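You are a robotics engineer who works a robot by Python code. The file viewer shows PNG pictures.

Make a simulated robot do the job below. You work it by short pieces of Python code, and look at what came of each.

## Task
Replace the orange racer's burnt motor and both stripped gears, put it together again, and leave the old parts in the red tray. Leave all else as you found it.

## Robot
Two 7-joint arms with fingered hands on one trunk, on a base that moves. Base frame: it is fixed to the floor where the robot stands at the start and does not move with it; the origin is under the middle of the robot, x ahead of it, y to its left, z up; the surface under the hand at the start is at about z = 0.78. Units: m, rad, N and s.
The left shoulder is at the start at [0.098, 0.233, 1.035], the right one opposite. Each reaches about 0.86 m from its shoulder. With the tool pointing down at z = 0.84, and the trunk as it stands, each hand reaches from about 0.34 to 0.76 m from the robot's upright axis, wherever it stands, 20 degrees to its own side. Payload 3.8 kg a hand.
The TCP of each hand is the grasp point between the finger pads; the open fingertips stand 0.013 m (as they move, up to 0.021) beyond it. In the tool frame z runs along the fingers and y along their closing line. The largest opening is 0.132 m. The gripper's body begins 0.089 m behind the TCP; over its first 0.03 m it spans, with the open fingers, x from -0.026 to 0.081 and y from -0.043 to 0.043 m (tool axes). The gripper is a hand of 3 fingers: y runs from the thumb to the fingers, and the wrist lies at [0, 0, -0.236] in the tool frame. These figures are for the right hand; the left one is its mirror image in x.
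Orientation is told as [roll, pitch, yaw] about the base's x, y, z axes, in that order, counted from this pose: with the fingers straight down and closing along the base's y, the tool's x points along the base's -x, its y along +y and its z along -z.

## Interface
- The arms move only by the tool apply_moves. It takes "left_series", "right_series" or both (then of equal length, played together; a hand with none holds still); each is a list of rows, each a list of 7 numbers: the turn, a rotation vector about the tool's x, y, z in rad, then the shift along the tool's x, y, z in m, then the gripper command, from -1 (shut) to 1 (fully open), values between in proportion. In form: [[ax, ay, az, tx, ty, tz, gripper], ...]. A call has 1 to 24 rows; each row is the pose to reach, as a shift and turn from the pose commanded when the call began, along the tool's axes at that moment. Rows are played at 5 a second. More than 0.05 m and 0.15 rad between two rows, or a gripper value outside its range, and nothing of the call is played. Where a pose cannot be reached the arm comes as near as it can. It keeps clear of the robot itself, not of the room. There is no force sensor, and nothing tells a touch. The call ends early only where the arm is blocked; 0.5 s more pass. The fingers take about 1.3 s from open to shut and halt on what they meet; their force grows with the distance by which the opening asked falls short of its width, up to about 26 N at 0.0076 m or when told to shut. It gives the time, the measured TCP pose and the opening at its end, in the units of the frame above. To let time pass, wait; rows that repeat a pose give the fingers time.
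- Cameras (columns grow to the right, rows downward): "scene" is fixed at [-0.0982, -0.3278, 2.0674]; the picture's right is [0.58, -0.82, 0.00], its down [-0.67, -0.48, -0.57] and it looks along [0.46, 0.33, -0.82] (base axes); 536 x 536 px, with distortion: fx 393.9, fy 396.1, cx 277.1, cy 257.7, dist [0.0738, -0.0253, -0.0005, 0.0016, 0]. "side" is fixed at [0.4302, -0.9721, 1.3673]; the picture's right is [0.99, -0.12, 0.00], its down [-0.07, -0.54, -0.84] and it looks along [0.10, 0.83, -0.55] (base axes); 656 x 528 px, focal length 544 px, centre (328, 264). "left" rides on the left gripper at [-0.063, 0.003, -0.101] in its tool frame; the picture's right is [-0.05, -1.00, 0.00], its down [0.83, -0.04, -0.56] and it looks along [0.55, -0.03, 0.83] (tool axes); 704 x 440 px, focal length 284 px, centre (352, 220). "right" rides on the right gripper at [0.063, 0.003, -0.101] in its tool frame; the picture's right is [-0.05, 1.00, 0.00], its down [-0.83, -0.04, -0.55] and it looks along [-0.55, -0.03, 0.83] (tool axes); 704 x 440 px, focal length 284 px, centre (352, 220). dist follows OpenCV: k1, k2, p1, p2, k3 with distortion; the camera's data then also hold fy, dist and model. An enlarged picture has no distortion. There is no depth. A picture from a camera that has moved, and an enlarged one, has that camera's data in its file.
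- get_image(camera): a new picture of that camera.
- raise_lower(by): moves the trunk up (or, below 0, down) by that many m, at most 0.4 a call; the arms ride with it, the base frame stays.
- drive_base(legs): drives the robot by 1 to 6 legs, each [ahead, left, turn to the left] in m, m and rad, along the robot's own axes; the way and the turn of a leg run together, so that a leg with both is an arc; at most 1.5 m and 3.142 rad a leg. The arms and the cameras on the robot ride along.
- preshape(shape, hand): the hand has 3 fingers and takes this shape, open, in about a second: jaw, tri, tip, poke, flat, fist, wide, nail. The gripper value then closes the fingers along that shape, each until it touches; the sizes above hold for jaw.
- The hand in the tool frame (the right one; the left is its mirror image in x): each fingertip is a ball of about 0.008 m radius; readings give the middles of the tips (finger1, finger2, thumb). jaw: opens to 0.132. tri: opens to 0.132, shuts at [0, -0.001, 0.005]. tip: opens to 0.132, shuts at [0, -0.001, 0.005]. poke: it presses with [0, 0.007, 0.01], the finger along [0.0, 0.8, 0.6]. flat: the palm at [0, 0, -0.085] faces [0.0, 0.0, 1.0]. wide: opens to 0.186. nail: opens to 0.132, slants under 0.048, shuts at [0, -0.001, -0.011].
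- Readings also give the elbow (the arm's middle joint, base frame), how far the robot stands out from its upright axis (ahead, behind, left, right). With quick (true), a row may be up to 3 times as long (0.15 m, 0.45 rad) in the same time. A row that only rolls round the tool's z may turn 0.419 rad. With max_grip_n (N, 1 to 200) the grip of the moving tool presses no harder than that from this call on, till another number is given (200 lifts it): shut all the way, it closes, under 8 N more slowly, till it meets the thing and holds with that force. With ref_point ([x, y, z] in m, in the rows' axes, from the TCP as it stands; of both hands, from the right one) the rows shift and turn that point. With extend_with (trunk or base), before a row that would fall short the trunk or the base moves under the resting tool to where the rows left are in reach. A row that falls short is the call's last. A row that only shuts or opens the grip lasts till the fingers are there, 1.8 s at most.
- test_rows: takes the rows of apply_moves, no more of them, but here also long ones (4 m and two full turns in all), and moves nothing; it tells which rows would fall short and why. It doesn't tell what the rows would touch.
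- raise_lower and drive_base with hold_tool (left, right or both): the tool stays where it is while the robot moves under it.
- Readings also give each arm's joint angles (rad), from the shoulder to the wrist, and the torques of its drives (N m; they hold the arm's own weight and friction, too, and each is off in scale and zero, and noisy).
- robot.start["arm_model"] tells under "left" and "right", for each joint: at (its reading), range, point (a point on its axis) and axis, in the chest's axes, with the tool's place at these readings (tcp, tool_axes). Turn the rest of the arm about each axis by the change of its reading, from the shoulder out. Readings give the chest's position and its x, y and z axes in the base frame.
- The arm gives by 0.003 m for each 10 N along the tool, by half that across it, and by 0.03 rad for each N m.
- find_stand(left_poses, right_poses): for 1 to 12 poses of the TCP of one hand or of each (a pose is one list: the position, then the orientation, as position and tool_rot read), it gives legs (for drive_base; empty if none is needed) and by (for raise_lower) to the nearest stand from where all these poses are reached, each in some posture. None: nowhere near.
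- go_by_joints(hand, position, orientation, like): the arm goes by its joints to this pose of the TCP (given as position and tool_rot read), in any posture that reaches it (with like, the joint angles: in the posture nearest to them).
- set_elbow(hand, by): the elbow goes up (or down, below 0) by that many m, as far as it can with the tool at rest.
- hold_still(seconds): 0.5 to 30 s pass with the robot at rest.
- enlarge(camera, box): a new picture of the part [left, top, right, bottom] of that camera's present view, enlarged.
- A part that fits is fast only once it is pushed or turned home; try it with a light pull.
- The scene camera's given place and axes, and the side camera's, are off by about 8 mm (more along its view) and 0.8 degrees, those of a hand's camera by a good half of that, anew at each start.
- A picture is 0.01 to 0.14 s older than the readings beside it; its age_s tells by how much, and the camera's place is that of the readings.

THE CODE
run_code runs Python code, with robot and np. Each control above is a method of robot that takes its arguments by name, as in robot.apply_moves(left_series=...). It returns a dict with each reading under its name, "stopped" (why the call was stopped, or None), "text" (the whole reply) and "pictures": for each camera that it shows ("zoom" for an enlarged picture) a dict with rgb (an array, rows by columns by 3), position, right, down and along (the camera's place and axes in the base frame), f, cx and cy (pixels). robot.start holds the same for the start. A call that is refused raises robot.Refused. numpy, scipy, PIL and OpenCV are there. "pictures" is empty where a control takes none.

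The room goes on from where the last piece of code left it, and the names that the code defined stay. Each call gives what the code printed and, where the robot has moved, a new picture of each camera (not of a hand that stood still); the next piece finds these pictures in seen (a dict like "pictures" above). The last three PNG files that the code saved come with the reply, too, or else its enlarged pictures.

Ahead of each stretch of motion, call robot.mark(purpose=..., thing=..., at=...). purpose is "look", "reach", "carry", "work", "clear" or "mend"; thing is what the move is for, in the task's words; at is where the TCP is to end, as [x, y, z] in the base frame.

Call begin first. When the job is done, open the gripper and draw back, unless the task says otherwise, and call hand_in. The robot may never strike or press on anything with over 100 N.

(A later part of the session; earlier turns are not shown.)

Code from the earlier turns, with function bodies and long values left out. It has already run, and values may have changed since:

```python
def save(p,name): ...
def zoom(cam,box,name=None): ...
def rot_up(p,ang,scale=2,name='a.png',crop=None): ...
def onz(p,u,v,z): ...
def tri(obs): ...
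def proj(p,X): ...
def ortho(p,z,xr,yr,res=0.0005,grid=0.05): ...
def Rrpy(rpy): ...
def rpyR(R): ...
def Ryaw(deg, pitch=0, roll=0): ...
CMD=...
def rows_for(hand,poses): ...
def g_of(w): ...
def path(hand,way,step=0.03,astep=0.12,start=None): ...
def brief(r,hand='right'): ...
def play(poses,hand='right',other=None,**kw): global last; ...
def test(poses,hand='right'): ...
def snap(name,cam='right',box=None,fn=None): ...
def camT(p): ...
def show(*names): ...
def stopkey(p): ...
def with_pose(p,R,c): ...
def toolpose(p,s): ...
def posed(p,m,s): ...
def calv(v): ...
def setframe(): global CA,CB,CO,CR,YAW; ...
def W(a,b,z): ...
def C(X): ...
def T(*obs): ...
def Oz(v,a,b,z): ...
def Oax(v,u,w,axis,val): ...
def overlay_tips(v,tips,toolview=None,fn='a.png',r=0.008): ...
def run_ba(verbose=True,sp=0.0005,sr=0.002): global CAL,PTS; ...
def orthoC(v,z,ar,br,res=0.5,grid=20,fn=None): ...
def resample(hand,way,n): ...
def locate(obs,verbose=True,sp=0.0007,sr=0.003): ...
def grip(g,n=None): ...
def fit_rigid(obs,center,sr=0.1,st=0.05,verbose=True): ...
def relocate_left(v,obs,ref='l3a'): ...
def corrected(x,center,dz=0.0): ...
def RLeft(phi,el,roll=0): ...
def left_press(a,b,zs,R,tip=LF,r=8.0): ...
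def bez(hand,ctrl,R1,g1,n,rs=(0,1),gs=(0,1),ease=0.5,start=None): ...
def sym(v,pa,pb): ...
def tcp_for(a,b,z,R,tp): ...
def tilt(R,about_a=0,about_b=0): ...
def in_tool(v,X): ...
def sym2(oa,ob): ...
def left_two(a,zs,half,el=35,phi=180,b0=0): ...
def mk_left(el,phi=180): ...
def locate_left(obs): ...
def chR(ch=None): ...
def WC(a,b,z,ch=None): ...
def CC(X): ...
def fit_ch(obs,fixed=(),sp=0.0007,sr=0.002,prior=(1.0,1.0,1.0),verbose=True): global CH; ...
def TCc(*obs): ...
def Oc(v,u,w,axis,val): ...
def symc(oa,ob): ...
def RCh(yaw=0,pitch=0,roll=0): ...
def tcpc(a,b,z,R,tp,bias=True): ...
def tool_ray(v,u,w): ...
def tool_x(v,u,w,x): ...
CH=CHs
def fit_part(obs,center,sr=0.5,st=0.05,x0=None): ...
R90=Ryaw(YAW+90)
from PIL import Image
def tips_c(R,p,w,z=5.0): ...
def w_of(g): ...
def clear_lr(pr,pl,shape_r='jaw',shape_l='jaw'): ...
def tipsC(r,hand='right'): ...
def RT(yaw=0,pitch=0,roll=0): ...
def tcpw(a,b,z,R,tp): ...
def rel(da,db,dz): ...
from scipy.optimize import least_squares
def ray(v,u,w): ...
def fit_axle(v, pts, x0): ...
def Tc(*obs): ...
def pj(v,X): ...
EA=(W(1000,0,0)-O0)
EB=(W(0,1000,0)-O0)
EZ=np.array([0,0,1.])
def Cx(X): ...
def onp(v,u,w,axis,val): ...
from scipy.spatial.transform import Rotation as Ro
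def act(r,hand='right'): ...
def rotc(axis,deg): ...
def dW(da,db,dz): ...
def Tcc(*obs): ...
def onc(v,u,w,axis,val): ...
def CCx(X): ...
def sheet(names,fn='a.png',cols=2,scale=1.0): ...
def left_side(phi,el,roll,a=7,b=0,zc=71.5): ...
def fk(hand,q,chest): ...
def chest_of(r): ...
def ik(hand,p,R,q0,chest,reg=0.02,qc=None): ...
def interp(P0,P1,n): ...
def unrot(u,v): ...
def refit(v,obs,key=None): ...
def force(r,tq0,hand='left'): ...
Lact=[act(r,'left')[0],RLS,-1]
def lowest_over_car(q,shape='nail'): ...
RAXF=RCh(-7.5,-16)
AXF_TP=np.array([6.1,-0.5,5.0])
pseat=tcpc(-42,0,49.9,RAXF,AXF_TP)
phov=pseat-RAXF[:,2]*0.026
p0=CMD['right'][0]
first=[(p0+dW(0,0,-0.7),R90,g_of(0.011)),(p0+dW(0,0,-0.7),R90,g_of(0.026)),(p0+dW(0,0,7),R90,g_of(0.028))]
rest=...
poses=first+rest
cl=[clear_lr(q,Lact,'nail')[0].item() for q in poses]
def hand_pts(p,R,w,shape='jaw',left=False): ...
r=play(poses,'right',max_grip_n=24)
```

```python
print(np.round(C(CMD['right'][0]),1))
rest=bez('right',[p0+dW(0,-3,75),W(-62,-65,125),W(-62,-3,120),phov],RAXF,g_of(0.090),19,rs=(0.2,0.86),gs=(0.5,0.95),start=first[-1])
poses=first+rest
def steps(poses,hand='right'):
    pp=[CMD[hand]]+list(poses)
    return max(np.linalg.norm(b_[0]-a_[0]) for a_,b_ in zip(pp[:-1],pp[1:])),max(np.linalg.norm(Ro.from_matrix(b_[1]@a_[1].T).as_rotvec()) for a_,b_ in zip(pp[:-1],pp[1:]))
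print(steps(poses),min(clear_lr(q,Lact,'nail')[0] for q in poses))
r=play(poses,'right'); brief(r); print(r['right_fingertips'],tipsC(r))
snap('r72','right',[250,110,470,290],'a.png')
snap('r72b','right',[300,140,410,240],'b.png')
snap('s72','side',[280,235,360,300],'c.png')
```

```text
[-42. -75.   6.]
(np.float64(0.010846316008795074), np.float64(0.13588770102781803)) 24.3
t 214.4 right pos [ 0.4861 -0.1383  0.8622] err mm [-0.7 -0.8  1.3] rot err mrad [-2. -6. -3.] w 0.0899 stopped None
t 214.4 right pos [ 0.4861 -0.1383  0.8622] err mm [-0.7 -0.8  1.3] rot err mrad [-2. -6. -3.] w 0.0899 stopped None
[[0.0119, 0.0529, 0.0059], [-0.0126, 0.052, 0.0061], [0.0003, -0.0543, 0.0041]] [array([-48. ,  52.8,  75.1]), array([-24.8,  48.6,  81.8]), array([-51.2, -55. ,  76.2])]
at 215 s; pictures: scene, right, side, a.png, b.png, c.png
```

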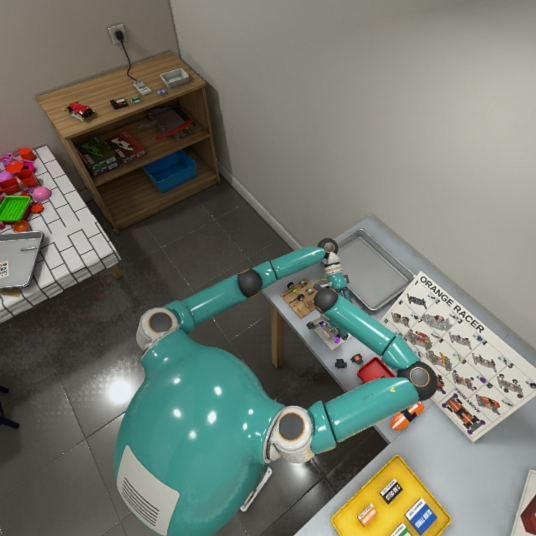

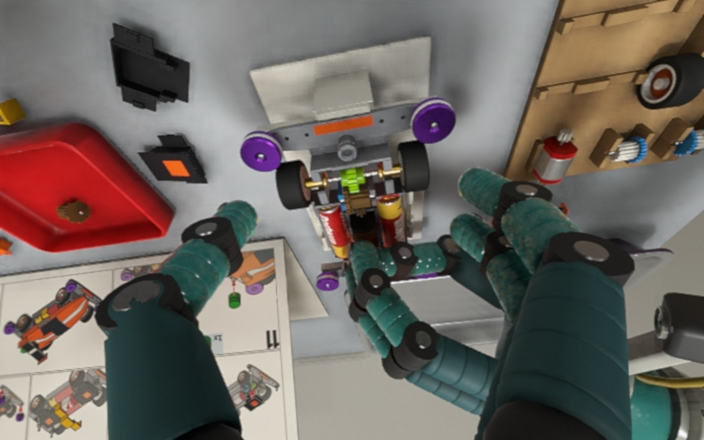

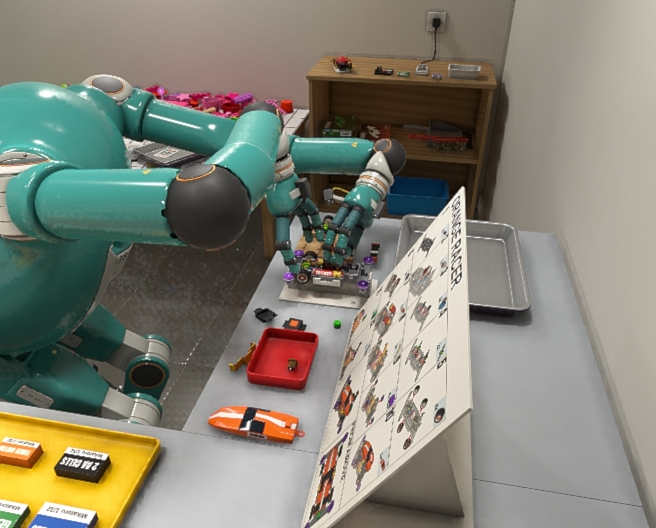

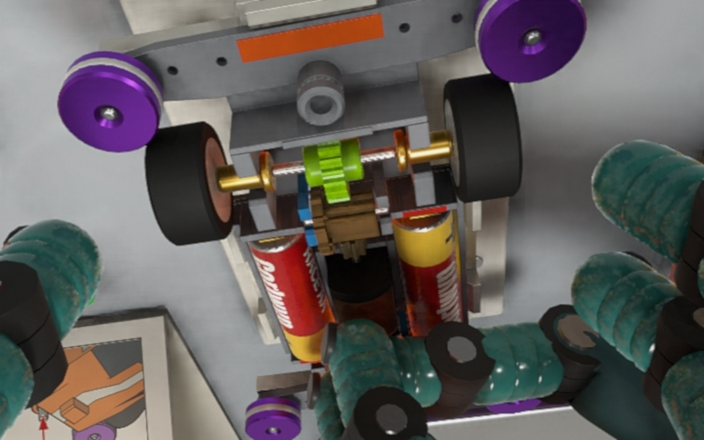

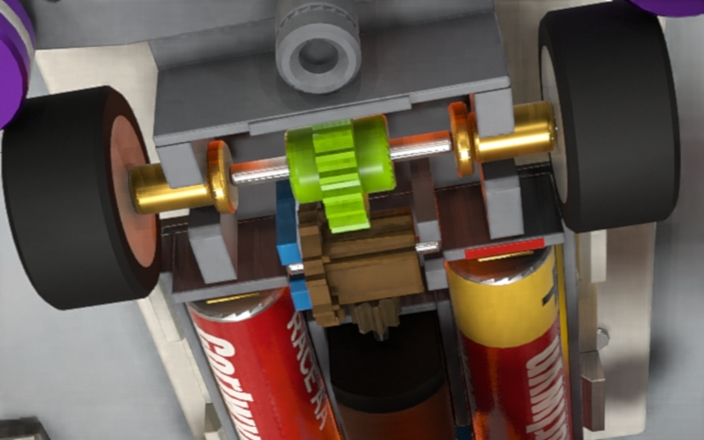

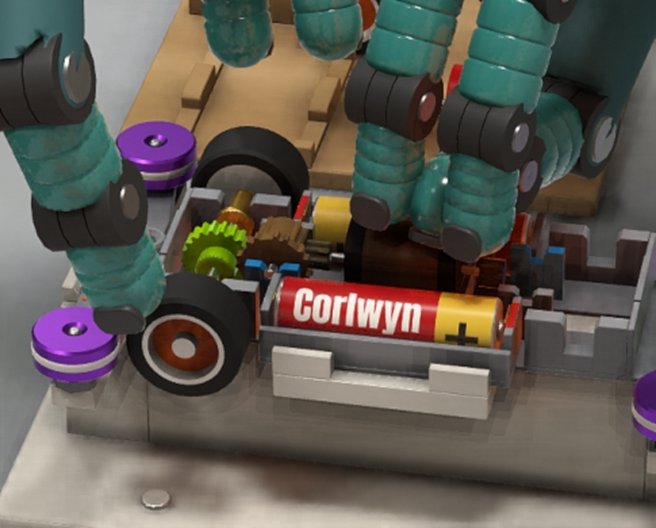

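```python
snap('r72c','right',[90,10,215,125],'a.png')
snap('s72c','side',[243,296,313,346],'b.png')
snap('c72c','scene',[322,345,372,385],'c.png')
fit_ch([('r72','FR',109,114),('r72','FL',532,38),('r72',(-67,-27,43.3),173,70),('r72',(-67,-18,43.3),221,61),('r72',(-67,18,43.3),404,28),('r72',(-67,27,43.3),457,18)])
x,f=fit_axle('r72b',[(-25.3,132,191),(-14.4,221,177),(0,339,160),(14.4,461,139),(25.3,554,125)],[-42,0,50]); print(np.round(x,3),CC(W(*x[:3])))
for nm,u,v in [('pinR',288,269),('pinL',438,245)]: print(nm,onc('r72b',u,v,2,52))
print(tipsC(r))
```

```text
chassis [-1.01  0.33  0.91] res [-2.  0.  2.  0.  3. -1. -0.  0.  1. -1. -5.  1.]
  right rot mrad [-0.  -0.1 -0. ] shift [-0.08 -0.01 -0.07]
[-43.539  -0.801  49.596  -0.008   0.003] [-42.5  -0.5  49.6]
pinR [-28.   -9.8  52. ]
pinL [-28.1   9.4  52. ]
[array([-48.2,  52.8,  75.1]), array([-24.9,  48.6,  81.8]), array([-51.4, -55. ,  76.2])]
at 218 s; pictures: a.png, b.png, c.png
```

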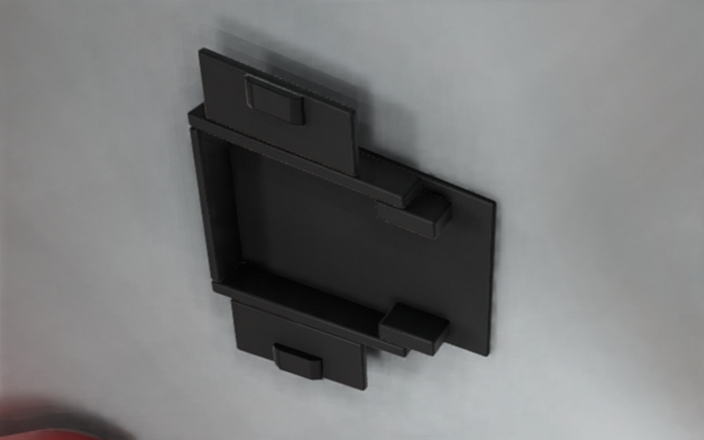

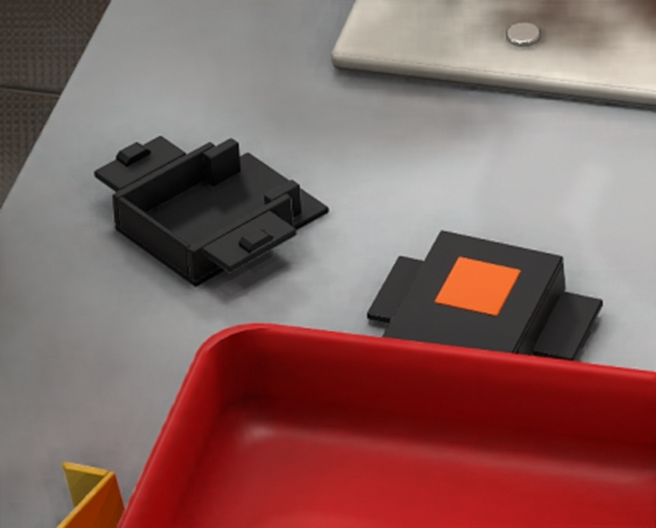

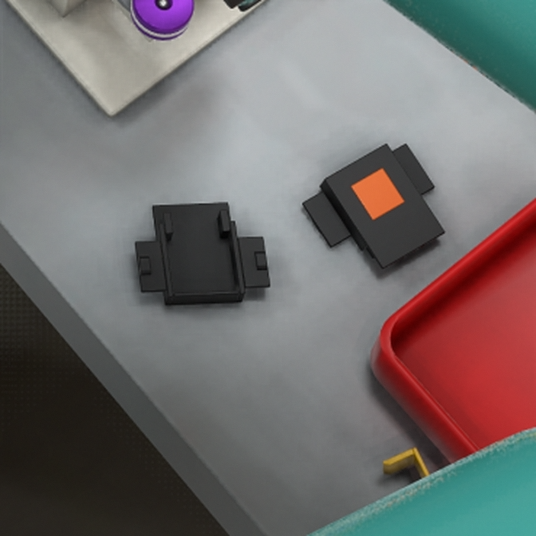

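```python
RAXF=RCh(-7.0,-16)
pseat=tcpc(-41.8,0.2,49.6,RAXF,AXF_TP)
p0=CMD['right'][0]
poses=[(p0+(pseat-p0)*t_,RAXF,g_of(w)) for t_,w in ((0.3,0.090),(0.62,0.090),(0.88,0.086),(1,0.082))]+[(pseat,RAXF,g_of(0.064))]
r=play(poses,'right',max_grip_n=22); brief(r); print(r['right_fingertips'],tipsC(r))
snap('r73','right',[250,140,470,300],'a.png')
snap('s73','side',[280,235,360,300],'b.png')
```

```text
t 226.0 right pos [ 0.4941 -0.1393  0.8375] err mm [-0.   0.2  1.9] rot err mrad [-3.  1. -1.] w 0.0692 stopped None
t 226.0 right pos [ 0.4941 -0.1393  0.8375] err mm [-0.   0.2  1.9] rot err mrad [-3.  1. -1.] w 0.0692 stopped None
[[0.012, 0.0432, 0.0019], [-0.0113, 0.0308, 0.0007], [0.0001, -0.0416, 0.0039]] [array([-43.2,  44.5,  53.7]), array([-22.8,  29.3,  60.9]), array([-41.3, -41.2,  52.4])]
at 227 s; pictures: scene, right, side, a.png, b.png
```

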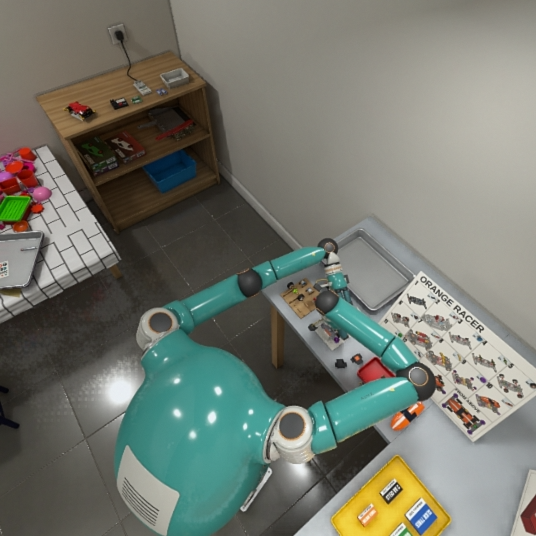

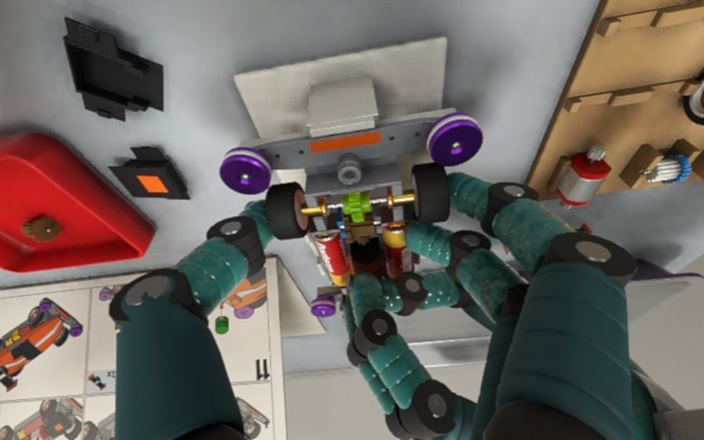

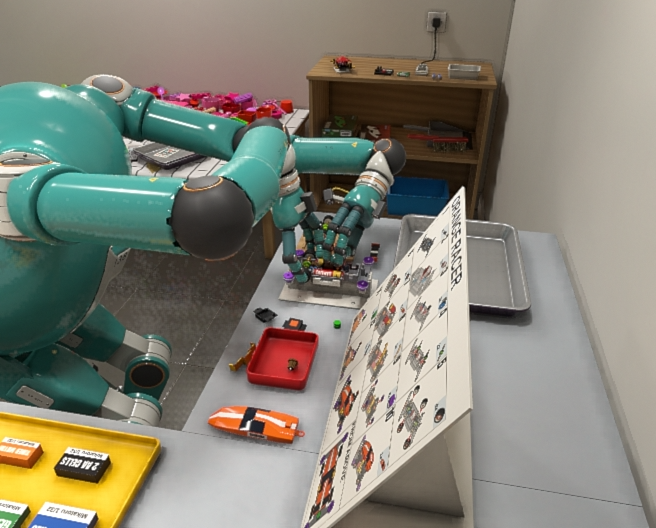

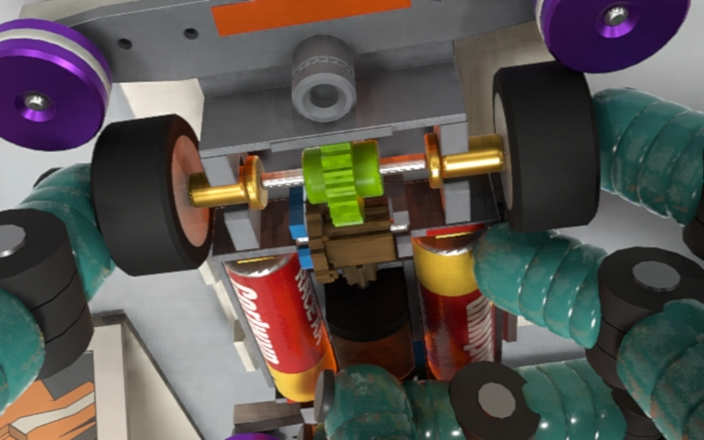

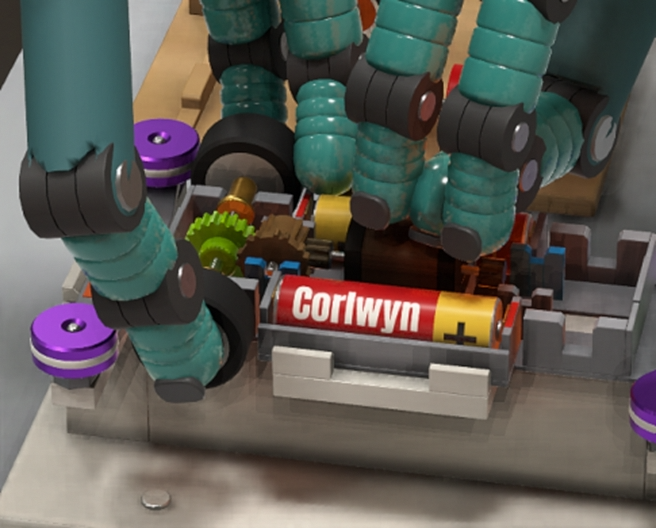

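```python
AXF_SEAT=[pseat.copy(),RAXF.copy(),CH.copy()]
robot.mark(purpose='work',thing='pull the front axle out of the orange racer',at=[float(x) for x in pseat+dW(0,0,12)])
r=play([(pseat+dW(-0.1*d,0,d),RAXF,g_of(0.064)) for d in (2.5,5,8.5,13)],'right'); brief(r); print(r['right_fingertips'],tipsC(r))
snap('r74','right',[270,160,460,280],'a.png')
snap('s74','side',[280,235,360,300],'b.png')
```

```text
t 228.0 right pos [ 0.4924 -0.1381  0.8498] err mm [-0.5  1.   1.2] rot err mrad [-3.  1.  1.] w 0.0679 stopped None
t 228.0 right pos [ 0.4924 -0.1381  0.8498] err mm [-0.5  1.   1.2] rot err mrad [-3.  1.  1.] w 0.0679 stopped None
[[0.0119, 0.0442, 0.0009], [-0.0116, 0.0281, -0.0007], [-0.0002, -0.0418, 0.003]] [array([-45.3,  46.1,  67. ]), array([-25.2,  27.3,  74.5]), array([-43.2, -40.7,  65.7])]
at 228 s; pictures: scene, right, side, a.png, b.png
```

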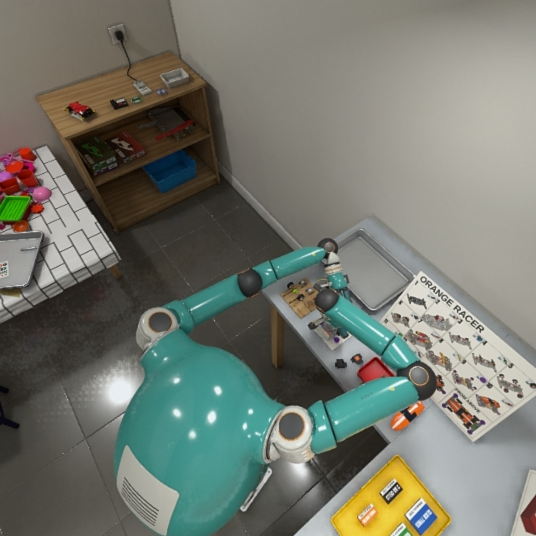

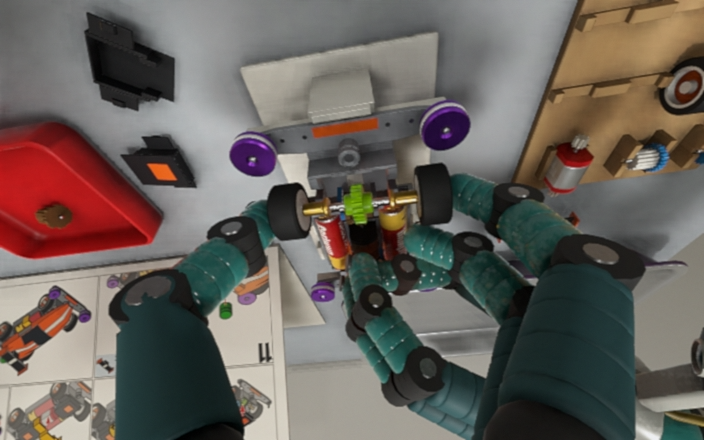

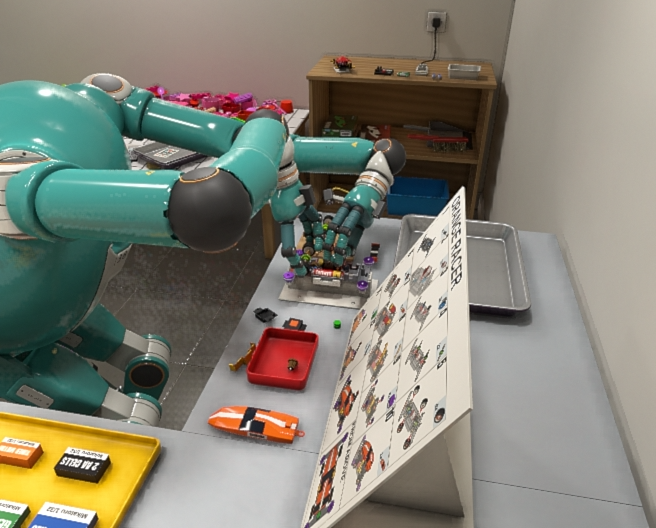

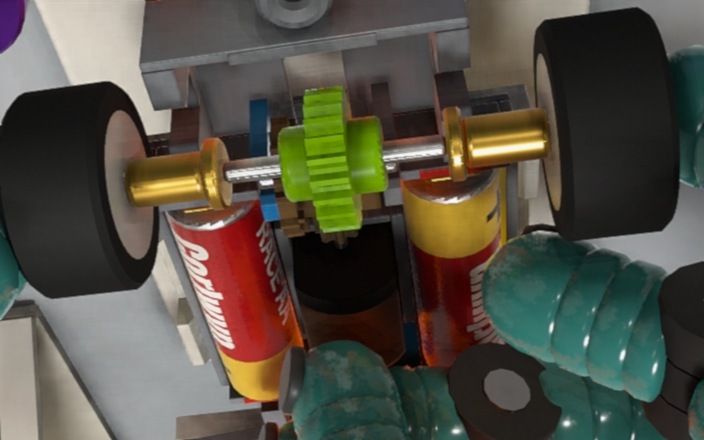

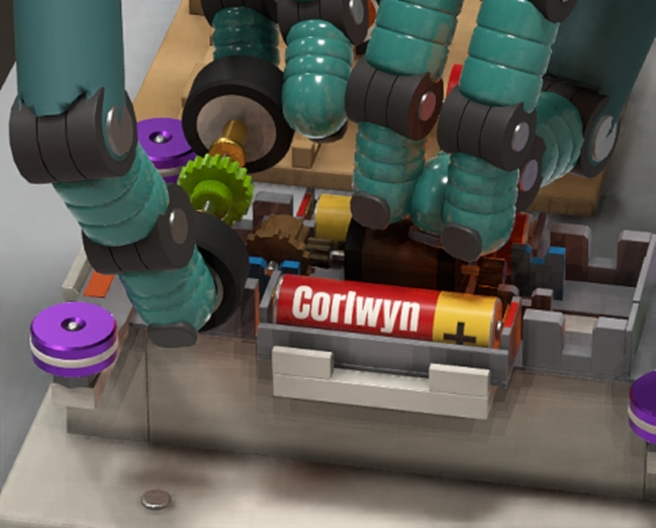

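```python
def fit_axle2(obs,x0):
    def res(x_):
        c_=W(*x_[:3]); d=EA*x_[3]+EB+EZ*x_[4]; d=d/np.linalg.norm(d); out=[]
        for v_,s,u,w in obs:
            o,dd=ray(v_,u,w); out+=list(np.cross(dd,c_+d*s/1000-o)*1000*(0.4 if v_[0]!='r' else 1))
        return out
    s=least_squares(res,list(x0)+[0,0]); return s.x,np.round(np.abs(s.fun).max(),2)
x,f=fit_axle2([('r74',-25.3,128,183),('r74',-14.4,216,174),('r74',0,333,161),('r74',14.4,456,144),('r74',25.3,549,133),('s74',25.3,235,128),('s74',0,216,187)],[-44,2,65]); print(np.round(x,3),f)
pa,Ra=act(r)
AXF_IN=Ra.T@(W(*x[:3])-pa)*1000; d=EA*x[3]+EB+EZ*x[4]; AXF_DIR=Ra.T@d/np.linalg.norm(d); print(AXF_IN,AXF_DIR)
def align(R,dtool,dworld):
    a_=R@dtool; ax=np.cross(a_,dworld); s=np.linalg.norm(ax)
    return Ro.from_rotvec(ax/s*np.arcsin(s)).as_matrix()@R
RAXT=align(RAXF,AXF_DIR,EB)
AXF_PUT=W(34,-208,14.2)-RAXT@AXF_IN/1000
print(C(AXF_PUT),[np.round(Cx(AXF_PUT+RAXT@np.array(t_)),1) for t_ in r['right_fingertips']])
p0=CMD['right'][0]; g=CMD['right'][2]
pend=AXF_PUT+dW(0,0,3)
poses=bez('right',[p0+dW(-12,0,40),W(-55,-110,130),W(28,-208,100),pend],RAXT,g,20,rs=(0.2,0.8))
cl=[clear_lr([q[0],q[1],g_of(0.04)],Lact)[0].item() for q in poses]
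print([(tuple(np.round(C(q[0]+q[1]@AXF_IN/1000)).astype(int).tolist()),c_) for q,c_ in zip(poses,cl)],steps(poses))
test(poses,'right')
```

```text
[-44.878   2.984  64.746  -0.019   0.037] 0.23
[5.9646 1.8761 3.6199] [ 0.1124  0.9929 -0.0386]
[  38.5 -210.4   19.3] [array([  32.6, -165.2,   14.9]), array([  52.7, -183.8,   23.1]), array([  34.5, -252. ,   16.8])]
[((-46, 1, 71), 14.8), ((-48, -5, 79), 11.1), ((-49, -14, 87), 7.9), ((-49, -26, 93), 8.4), ((-48, -40, 97), 14.4), ((-46, -55, 100), 24.2), ((-42, -71, 102), 35.5), ((-37, -88, 102), 47.6), ((-31, -104, 102), 60.5), ((-24, -121, 99), 71.3), ((-17, -136, 95), 81.9), ((-9, -151, 90), 91.8), ((-1, -165, 83), 100.5), ((7, -177, 75), 107.0), ((14, -188, 66), 112.1), ((21, -196, 56), 116.3), ((26, -202, 45), 119.7), ((30, -205, 35), 122.2), ((33, -207, 25), 123.8), ((34, -208, 17), 124.7)] (np.float64(0.01784403555357318), np.float64(0.0036118637607455767))
every row is in reach
right fingertips at the last pose, as now bent (base frame): [[0.512, -0.319, 0.799], [0.527, -0.34, 0.807], [0.488, -0.402, 0.8]]
at 231 s; pictures: scene, side
```

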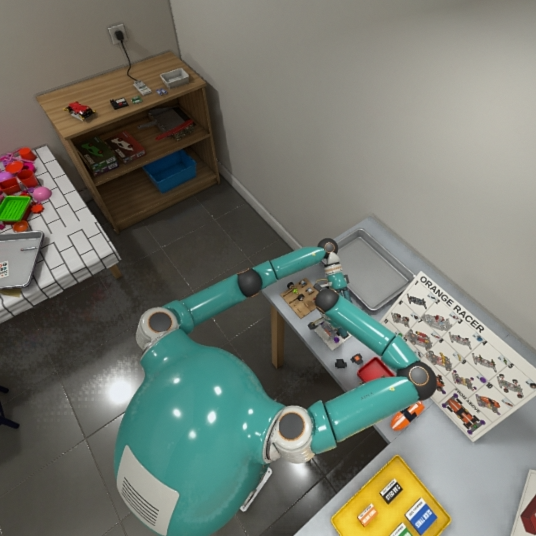

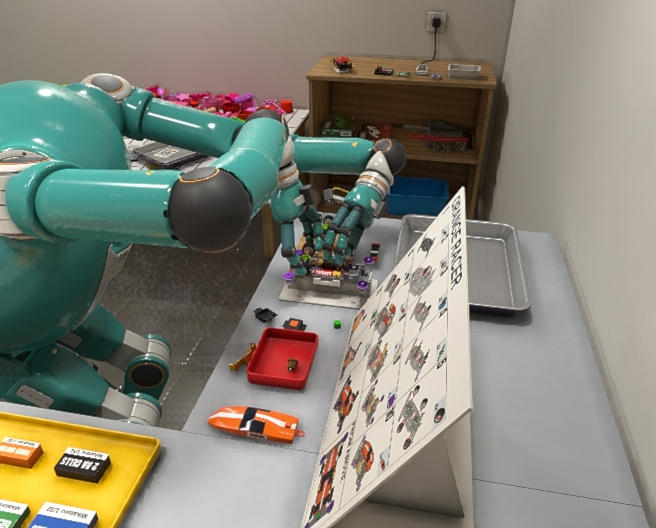

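```python
pend=AXF_PUT+dW(0,0,-0.6)
poses=bez('right',[p0+dW(-18,0,42),W(-55,-110,130),W(32,-210,100),pend],RAXT,g,20,rs=(0.2,0.8))
poses+=[(pend,RAXT,g_of(0.086))]
robot.mark(purpose='carry',thing='front axle to the table behind the red tray',at=[float(x_) for x_ in pend])
r=play(poses,'right',max_grip_n=12); brief(r); print(r['right_fingertips'])
snap('r75','right',[270,160,460,280],'a.png')
snap('s75','side',[280,320,370,400],'b.png')
```

```text
t 236.5 right pos [ 0.5048 -0.362   0.8008] err mm [0.5 0.9 2.1] rot err mrad [ 4. -5.  3.] w 0.0892 stopped None
t 236.5 right pos [ 0.5048 -0.362   0.8008] err mm [0.5 0.9 2.1] rot err mrad [ 4. -5.  3.] w 0.0892 stopped None
[[0.0114, 0.0511, 0.0048], [-0.0125, 0.0532, 0.0056], [0.0005, -0.0526, 0.0042]]
at 237 s; pictures: scene, right, side, a.png, b.png
```

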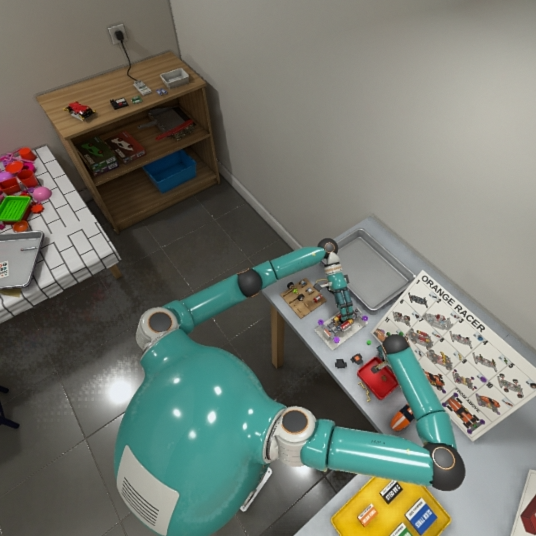

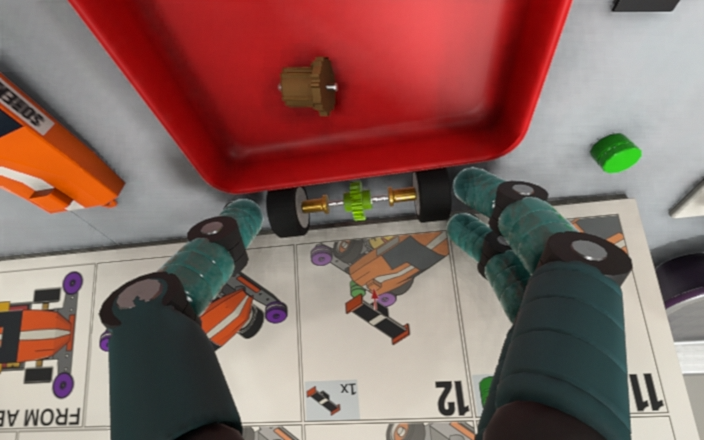

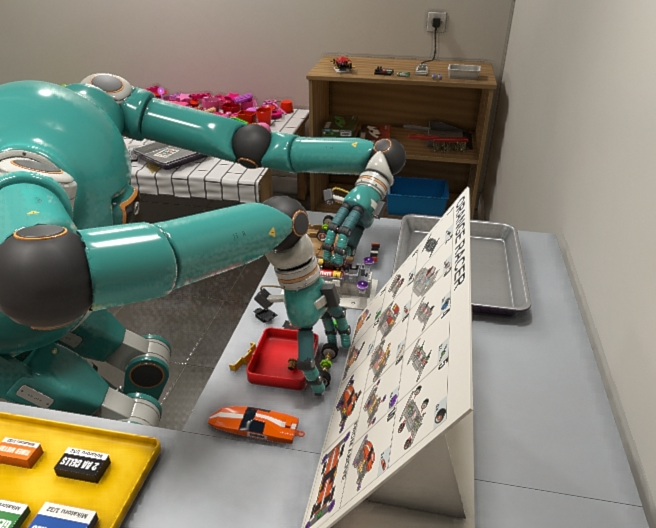

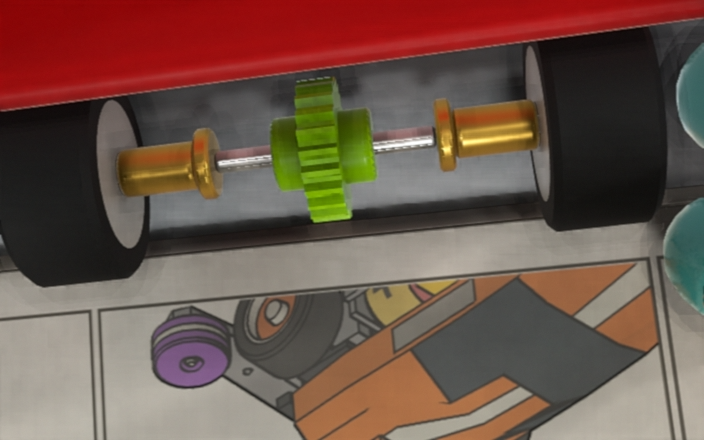

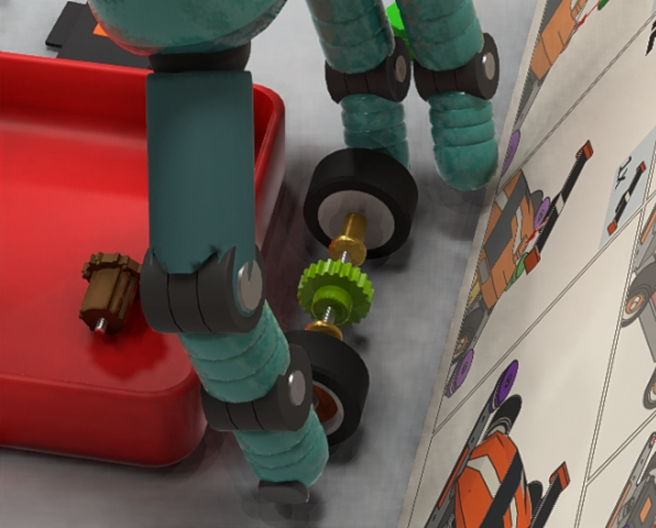

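```python
snap('s75f','side',[225,270,385,400],'a.png')
snap('r75f','right',None,None)
print('sheet bottom edge now',[onp('r75f',u,v,2,1) for u,v in [(632,198),(300,227),(20,256)]])
print(tipsC(r),[np.round(Cx(act(r)[0]+act(r)[1]@np.array(t_)),1) for t_ in r['right_fingertips']])
x,f=fit_axle2([('r75',-25.3,121,174),('r75',-14.4,207,164),('r75',0,322,149),('r75',14.4,446,134),('r75',25.3,537,124),('s75',25.3,355,218),('s75',0,334,293)],[34,-208,14]); print(np.round(x,3),f)
AXF_REST=x
```

```text
sheet bottom edge now [array([ 66.6, -75.3,   1. ]), array([  61. , -244.8,    1. ]), array([  59.3, -429.6,    1. ])]
[array([  33.6, -158.4,   13. ]), array([  56.8, -159.3,   18.9]), array([  30.2, -262.5,   16.6])] [array([  35.1, -157.5,   13. ]), array([  58.3, -158.1,   18.9]), array([  33.3, -261.7,   16.6])]
[  33.322 -208.308   12.877    0.003   -0.005] 0.2
at 239 s; pictures: a.png
```

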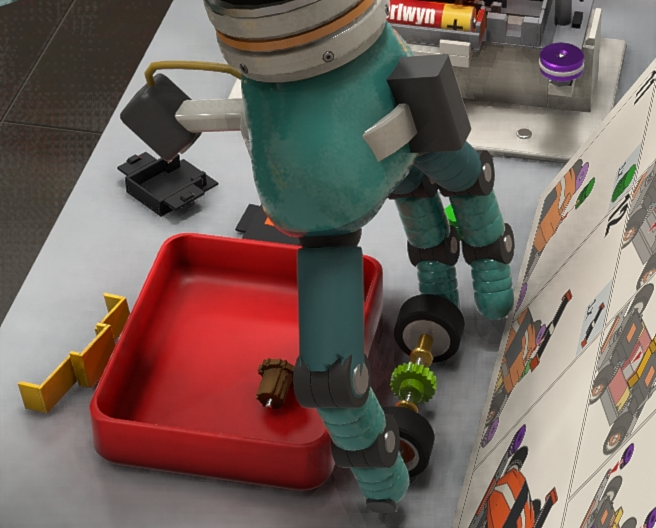

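```python
RGF=RCh(19.5,2,-2.0)
F2=np.array([-12,14.7,-10.2]); TH=np.array([-0.3,-16.2,-12.])
pgf=WC(-28.8,15.6,63.3)-RGF@F2/1000
print([np.round(CCx(pgf+RGF@t_/1000),1) for t_ in (F2,TH,np.array([12.3,14.5,-10.4]))],C(pgf))
phov=pgf+dW(-1,0,14)
p0=CMD['right'][0]; Rc=CMD['right'][1]
first=[(p0+dW(-1,0,6),Rc,g_of(0.086)),(p0+dW(-3,0,18),Rc,g_of(0.086))]
rest=bez('right',[p0+dW(-10,0,85),W(-58,-110,130),W(-56,-3,112),phov],RGF,g_of(0.0135),18,rs=(0.15,0.8),gs=(0.12,0.7),start=first[-1])
poses=first+rest
cl=[clear_lr(q,Lact,'nail')[0].item() for q in poses]
print([(tuple(np.round(C(q[0])).astype(int).tolist()),c_,lowest_over_car(q)) for q,c_ in zip(poses,cl)],steps(poses))
print(clear_lr([pgf,RGF,g_of(0.013)],Lact,'nail'))
```

```text
[array([-28.8,  15.6,  63.3]), array([-29.5, -17.3,  66.3]), array([-51.6,   7.3,  64.6])] [-36.5  -2.8  54. ]
[((38, -210, 25), 117.2, None), ((36, -210, 37), 117.3, None), ((34, -210, 46), 117.3, None), ((31, -207, 56), 116.0, None), ((26, -201, 67), 113.9, None), ((18, -193, 77), 110.6, None), ((10, -182, 86), 105.7, None), ((2, -169, 94), 97.5, None), ((-7, -154, 100), 88.6, None), ((-16, -137, 105), 71.7, None), ((-24, -120, 108), 63.3, None), ((-31, -102, 110), 53.3, 125.2), ((-37, -84, 110), 44.4, 115.0), ((-42, -66, 108), 36.5, 109.4), ((-45, -49, 105), 29.9, 106.6), ((-46, -34, 100), 25.3, 101.5), ((-46, -20, 94), 19.5, 94.7), ((-44, -10, 85), 16.0, 86.4), ((-41, -4, 76), 14.2, 77.3), ((-38, -3, 68), 12.5, 69.1)] (np.float64(0.01933772105825488), np.float64(0.048802587776648844))
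(np.float64(12.8), array([-31., -16.,  65.]), array([-5., -2., 74.]))
at 239 s; pictures: none, as the robot has not moved
```

```python
robot.mark(purpose='reach',thing='stripped front gear',at=[float(x_) for x_ in pgf])
r=play(poses,'right'); brief(r); brief(r,'left'); print(r['right_fingertips'],tipsC(r))
snap('r76','right',[250,90,460,290],'a.png')
snap('r76b','right',[305,150,405,250],'b.png')
snap('s76','side',[280,235,360,300],'c.png')
```

```text
t 243.9 right pos [ 0.4942 -0.1414  0.8485] err mm [0.1 0.7 0.5] rot err mrad [-1. -4. -0.] w 0.0127 stopped None
t 243.9 right pos [ 0.4942 -0.1414  0.8485] err mm [0.1 0.7 0.5] rot err mrad [-1. -4. -0.] w 0.0127 stopped None
t 243.9 left pos [ 0.5398 -0.1521  0.8499] err mm [1.  0.2 3.1] rot err mrad [-7. -3.  3.] w 0.0 stopped None
[[0.0124, 0.0147, -0.0095], [-0.012, 0.0147, -0.0111], [-0.0004, -0.0163, -0.0127]] [array([-53. ,   8.2,  78.2]), array([-29.9,  16.4,  78.8]), array([-30.5, -16.7,  81.5])]
at 245 s; pictures: scene, right, side, a.png, b.png, c.png
```

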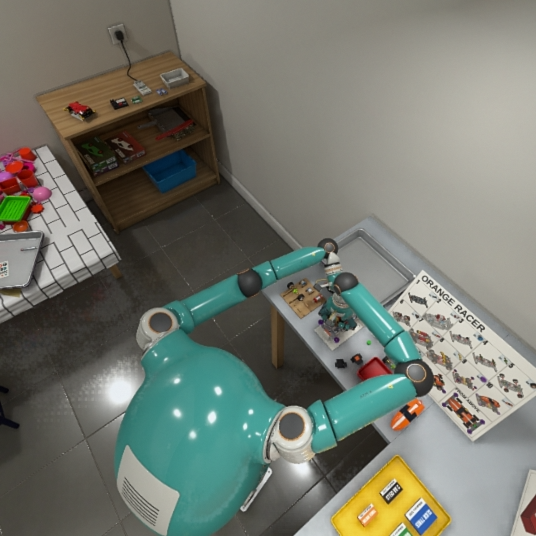

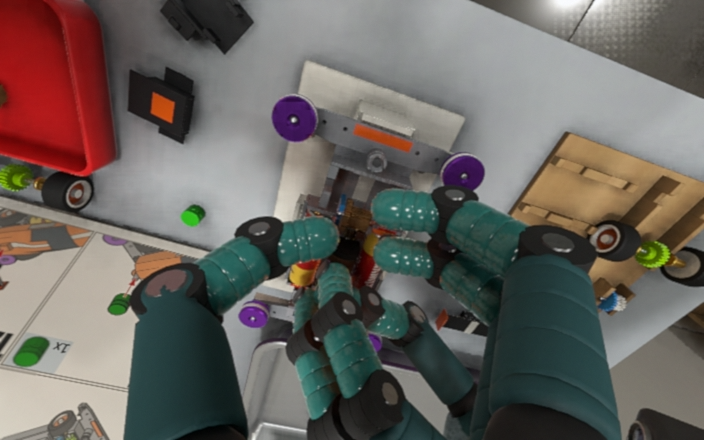

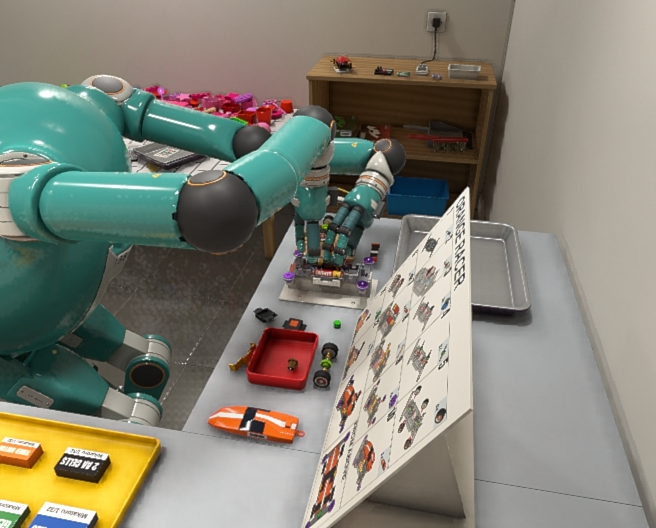

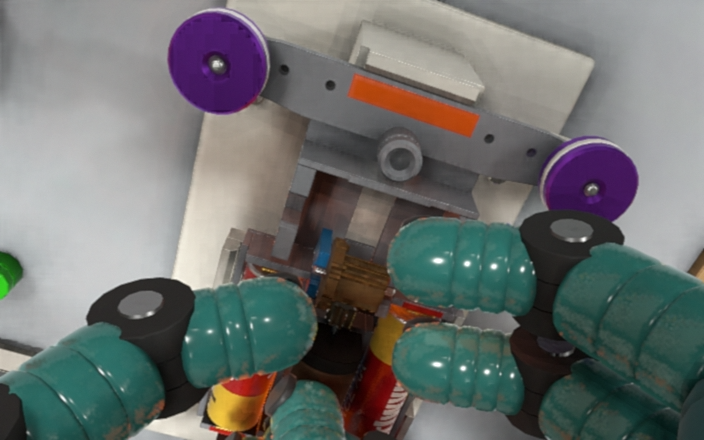

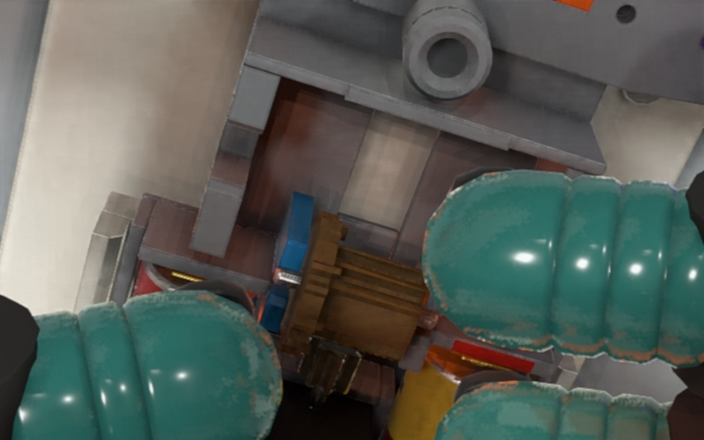

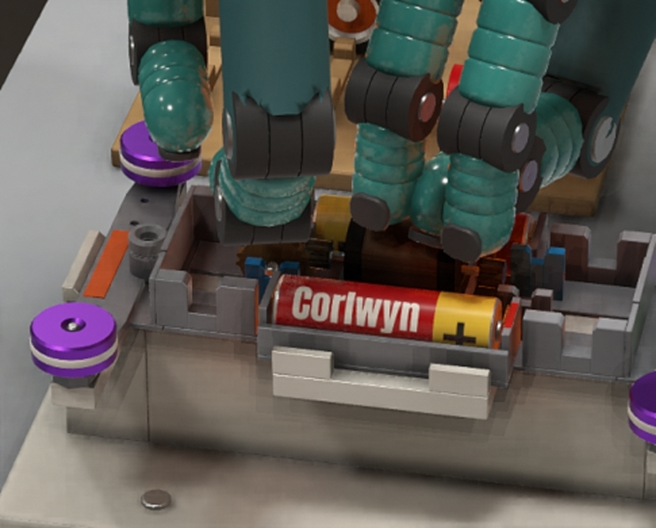

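```python
fit_ch([('r76','FR',218,64),('r76','FL',591,189),('r76',(-67,-27,43.3),284,69),('r76',(-67,-18,43.3),330,84),('r76',(-67,18,43.3),489,138),('r76',(-67,27,43.3),531,153)])
print('pinR',Tcc(('r76b',278,275),('s76',271,270),('r72b',288,269)), [onc('r76b',278,275,2,z) for z in (51.5,52.5)],[onc('r76b',437,324,2,z) for z in (51.5,52.5)])
print(tipsC(r))
```

```text
chassis [-0.69 -0.07 -0.38] res [-3. -0.  2.  1.  4.  1. -0.  0.  0.  0. -4. -2.]
  right rot mrad [-0.  -0.   0.4] shift [-0.16  0.2   0.08]
pinR (array([-28.7,  -9.4,  52.7]), [0.32, 0.4, 0.45]) [array([-28.2,  -9.1,  51.5]), array([-28.8,  -9.2,  52.5])] [array([-27.9,  10.4,  51.5]), array([-28.5,  10.2,  52.5])]
[array([-53.5,   7.4,  78.2]), array([-30.6,  16.1,  78.8]), array([-30.4, -16.9,  81.5])]
at 245 s; pictures: none, as the robot has not moved
```

```python
p0=CMD['right'][0]; g=CMD['right'][2]
RGF=rotc('z',-0.6)@CMD['right'][1]
pgf=p0+dW(1.7,0.3,-16.6)
poses=[(p0+(pgf-p0)*t_,RGF,g) for t_ in (0.35,0.7,0.92,1.0)]
r=play(poses,'right'); brief(r); print(r['right_fingertips'],tipsC(r))
r=play([(pgf,RGF,g_of(0.002))],'right',max_grip_n=12); brief(r); print(r['right_fingertips'],tipsC(r))
snap('r77','right',[300,180,410,290],'a.png')
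snap('s77','side',[280,235,360,300],'b.png')
```

```text
t 247.7 right pos [ 0.4949 -0.1428  0.8323] err mm [-0.9 -0.5  0.9] rot err mrad [-1. -5.  1.] w 0.0129 stopped None
t 247.7 right pos [ 0.4949 -0.1428  0.8323] err mm [-0.9 -0.5  0.9] rot err mrad [-1. -5.  1.] w 0.0129 stopped None
[[0.0124, 0.0147, -0.0095], [-0.012, 0.0147, -0.0111], [-0.0004, -0.0163, -0.0127]] [array([-52.3,   6.4,  62. ]), array([-29.4,  14.9,  62.6]), array([-29.5, -18.1,  65.3])]
t 248.7 right pos [ 0.4947 -0.1427  0.8322] err mm [-1.1 -0.4  0.8] rot err mrad [-2. -3.  3.] w 0.005 stopped None
t 248.7 right pos [ 0.4947 -0.1427  0.8322] err mm [-1.1 -0.4  0.8] rot err mrad [-2. -3.  3.] w 0.005 stopped None
[[0.0119, 0.0056, -0.0108], [-0.0125, 0.0122, -0.0115], [0.0005, -0.0133, -0.0116]] [array([-48.8,  -1.9,  63.4]), array([-28.2,  12.8,  62.9]), array([-31.5, -15.6,  64.1])]
at 249 s; pictures: scene, right, side, a.png, b.png
```

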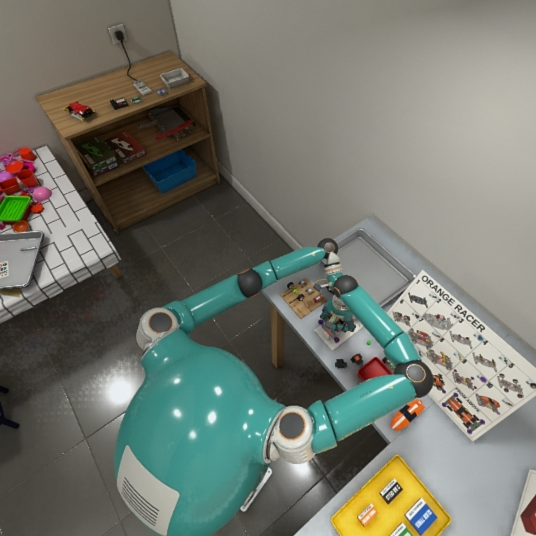

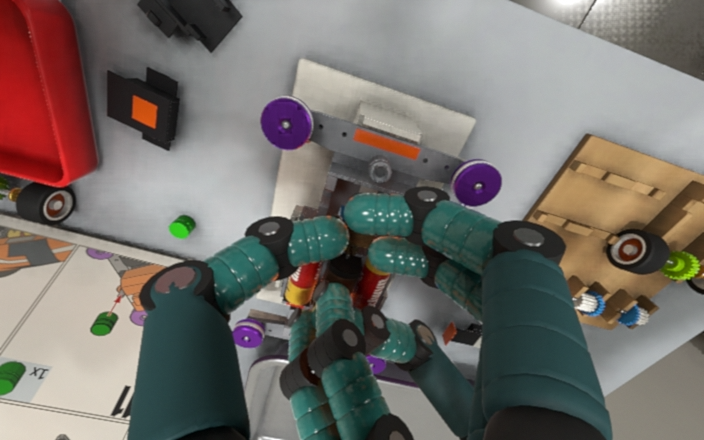

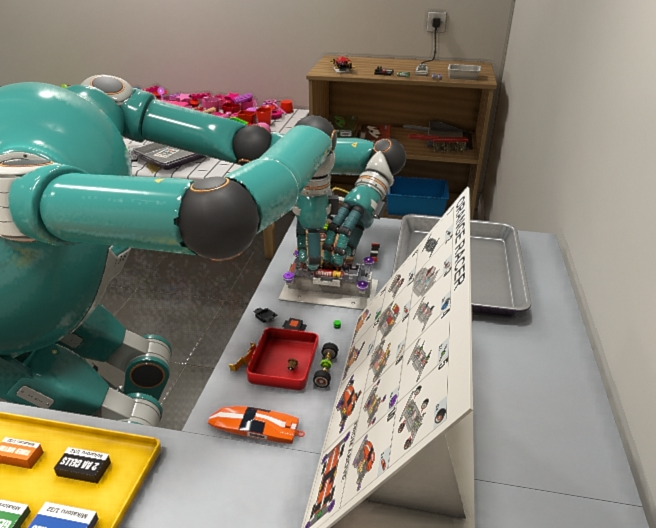

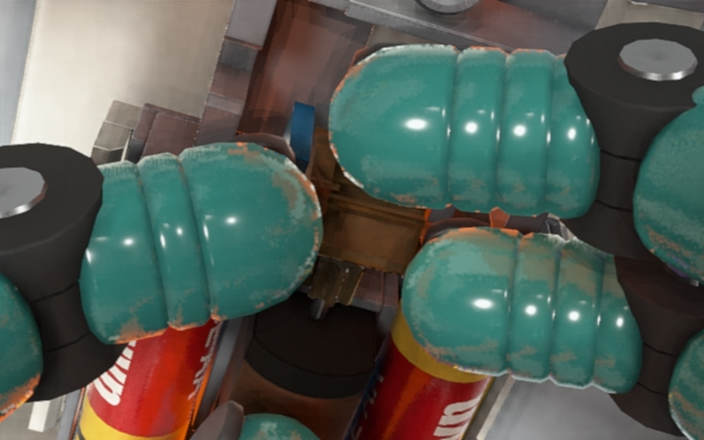

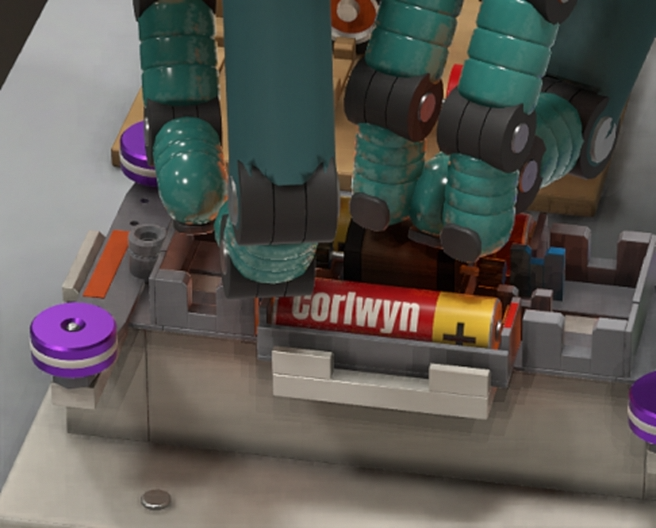

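```python
GEAR_F_POSE=[act(r)[0].copy(),RGF.copy(),CH.copy()]
g=CMD['right'][2]
robot.mark(purpose='work',thing='pull the stripped front gear out',at=[float(x_) for x_ in pgf+dW(0,0,13)])
r=play([(pgf+dW(0,0,d),RGF,g) for d in (1.5,3,5,8,13)],'right'); brief(r); print(r['right_fingertips'],tipsC(r))
snap('r78','right',[300,180,410,290],'a.png')
snap('s78','side',[280,235,360,300],'b.png')
v=snap('l78','left',[310,20,510,240],'c.png'); Image.open('c.png').rotate(-90,expand=True).save('c.png')
```

```text
t 251.0 right pos [ 0.4956 -0.1425  0.8439] err mm [-0.2 -0.2 -0.5] rot err mrad [-2. -2.  4.] w 0.0018 stopped None
t 251.0 right pos [ 0.4956 -0.1425  0.8439] err mm [-0.2 -0.2 -0.5] rot err mrad [-2. -2.  4.] w 0.0018 stopped None
[[0.0122, 0.0014, -0.0141], [-0.012, 0.014, -0.009], [0.0002, -0.011, -0.0123]] [array([-46.7,  -5.3,  78.5]), array([-28.6,  14.7,  72.1]), array([-31.2, -12.8,  76.4])]
at 252 s; pictures: scene, right, side, a.png, b.png, c.png
```

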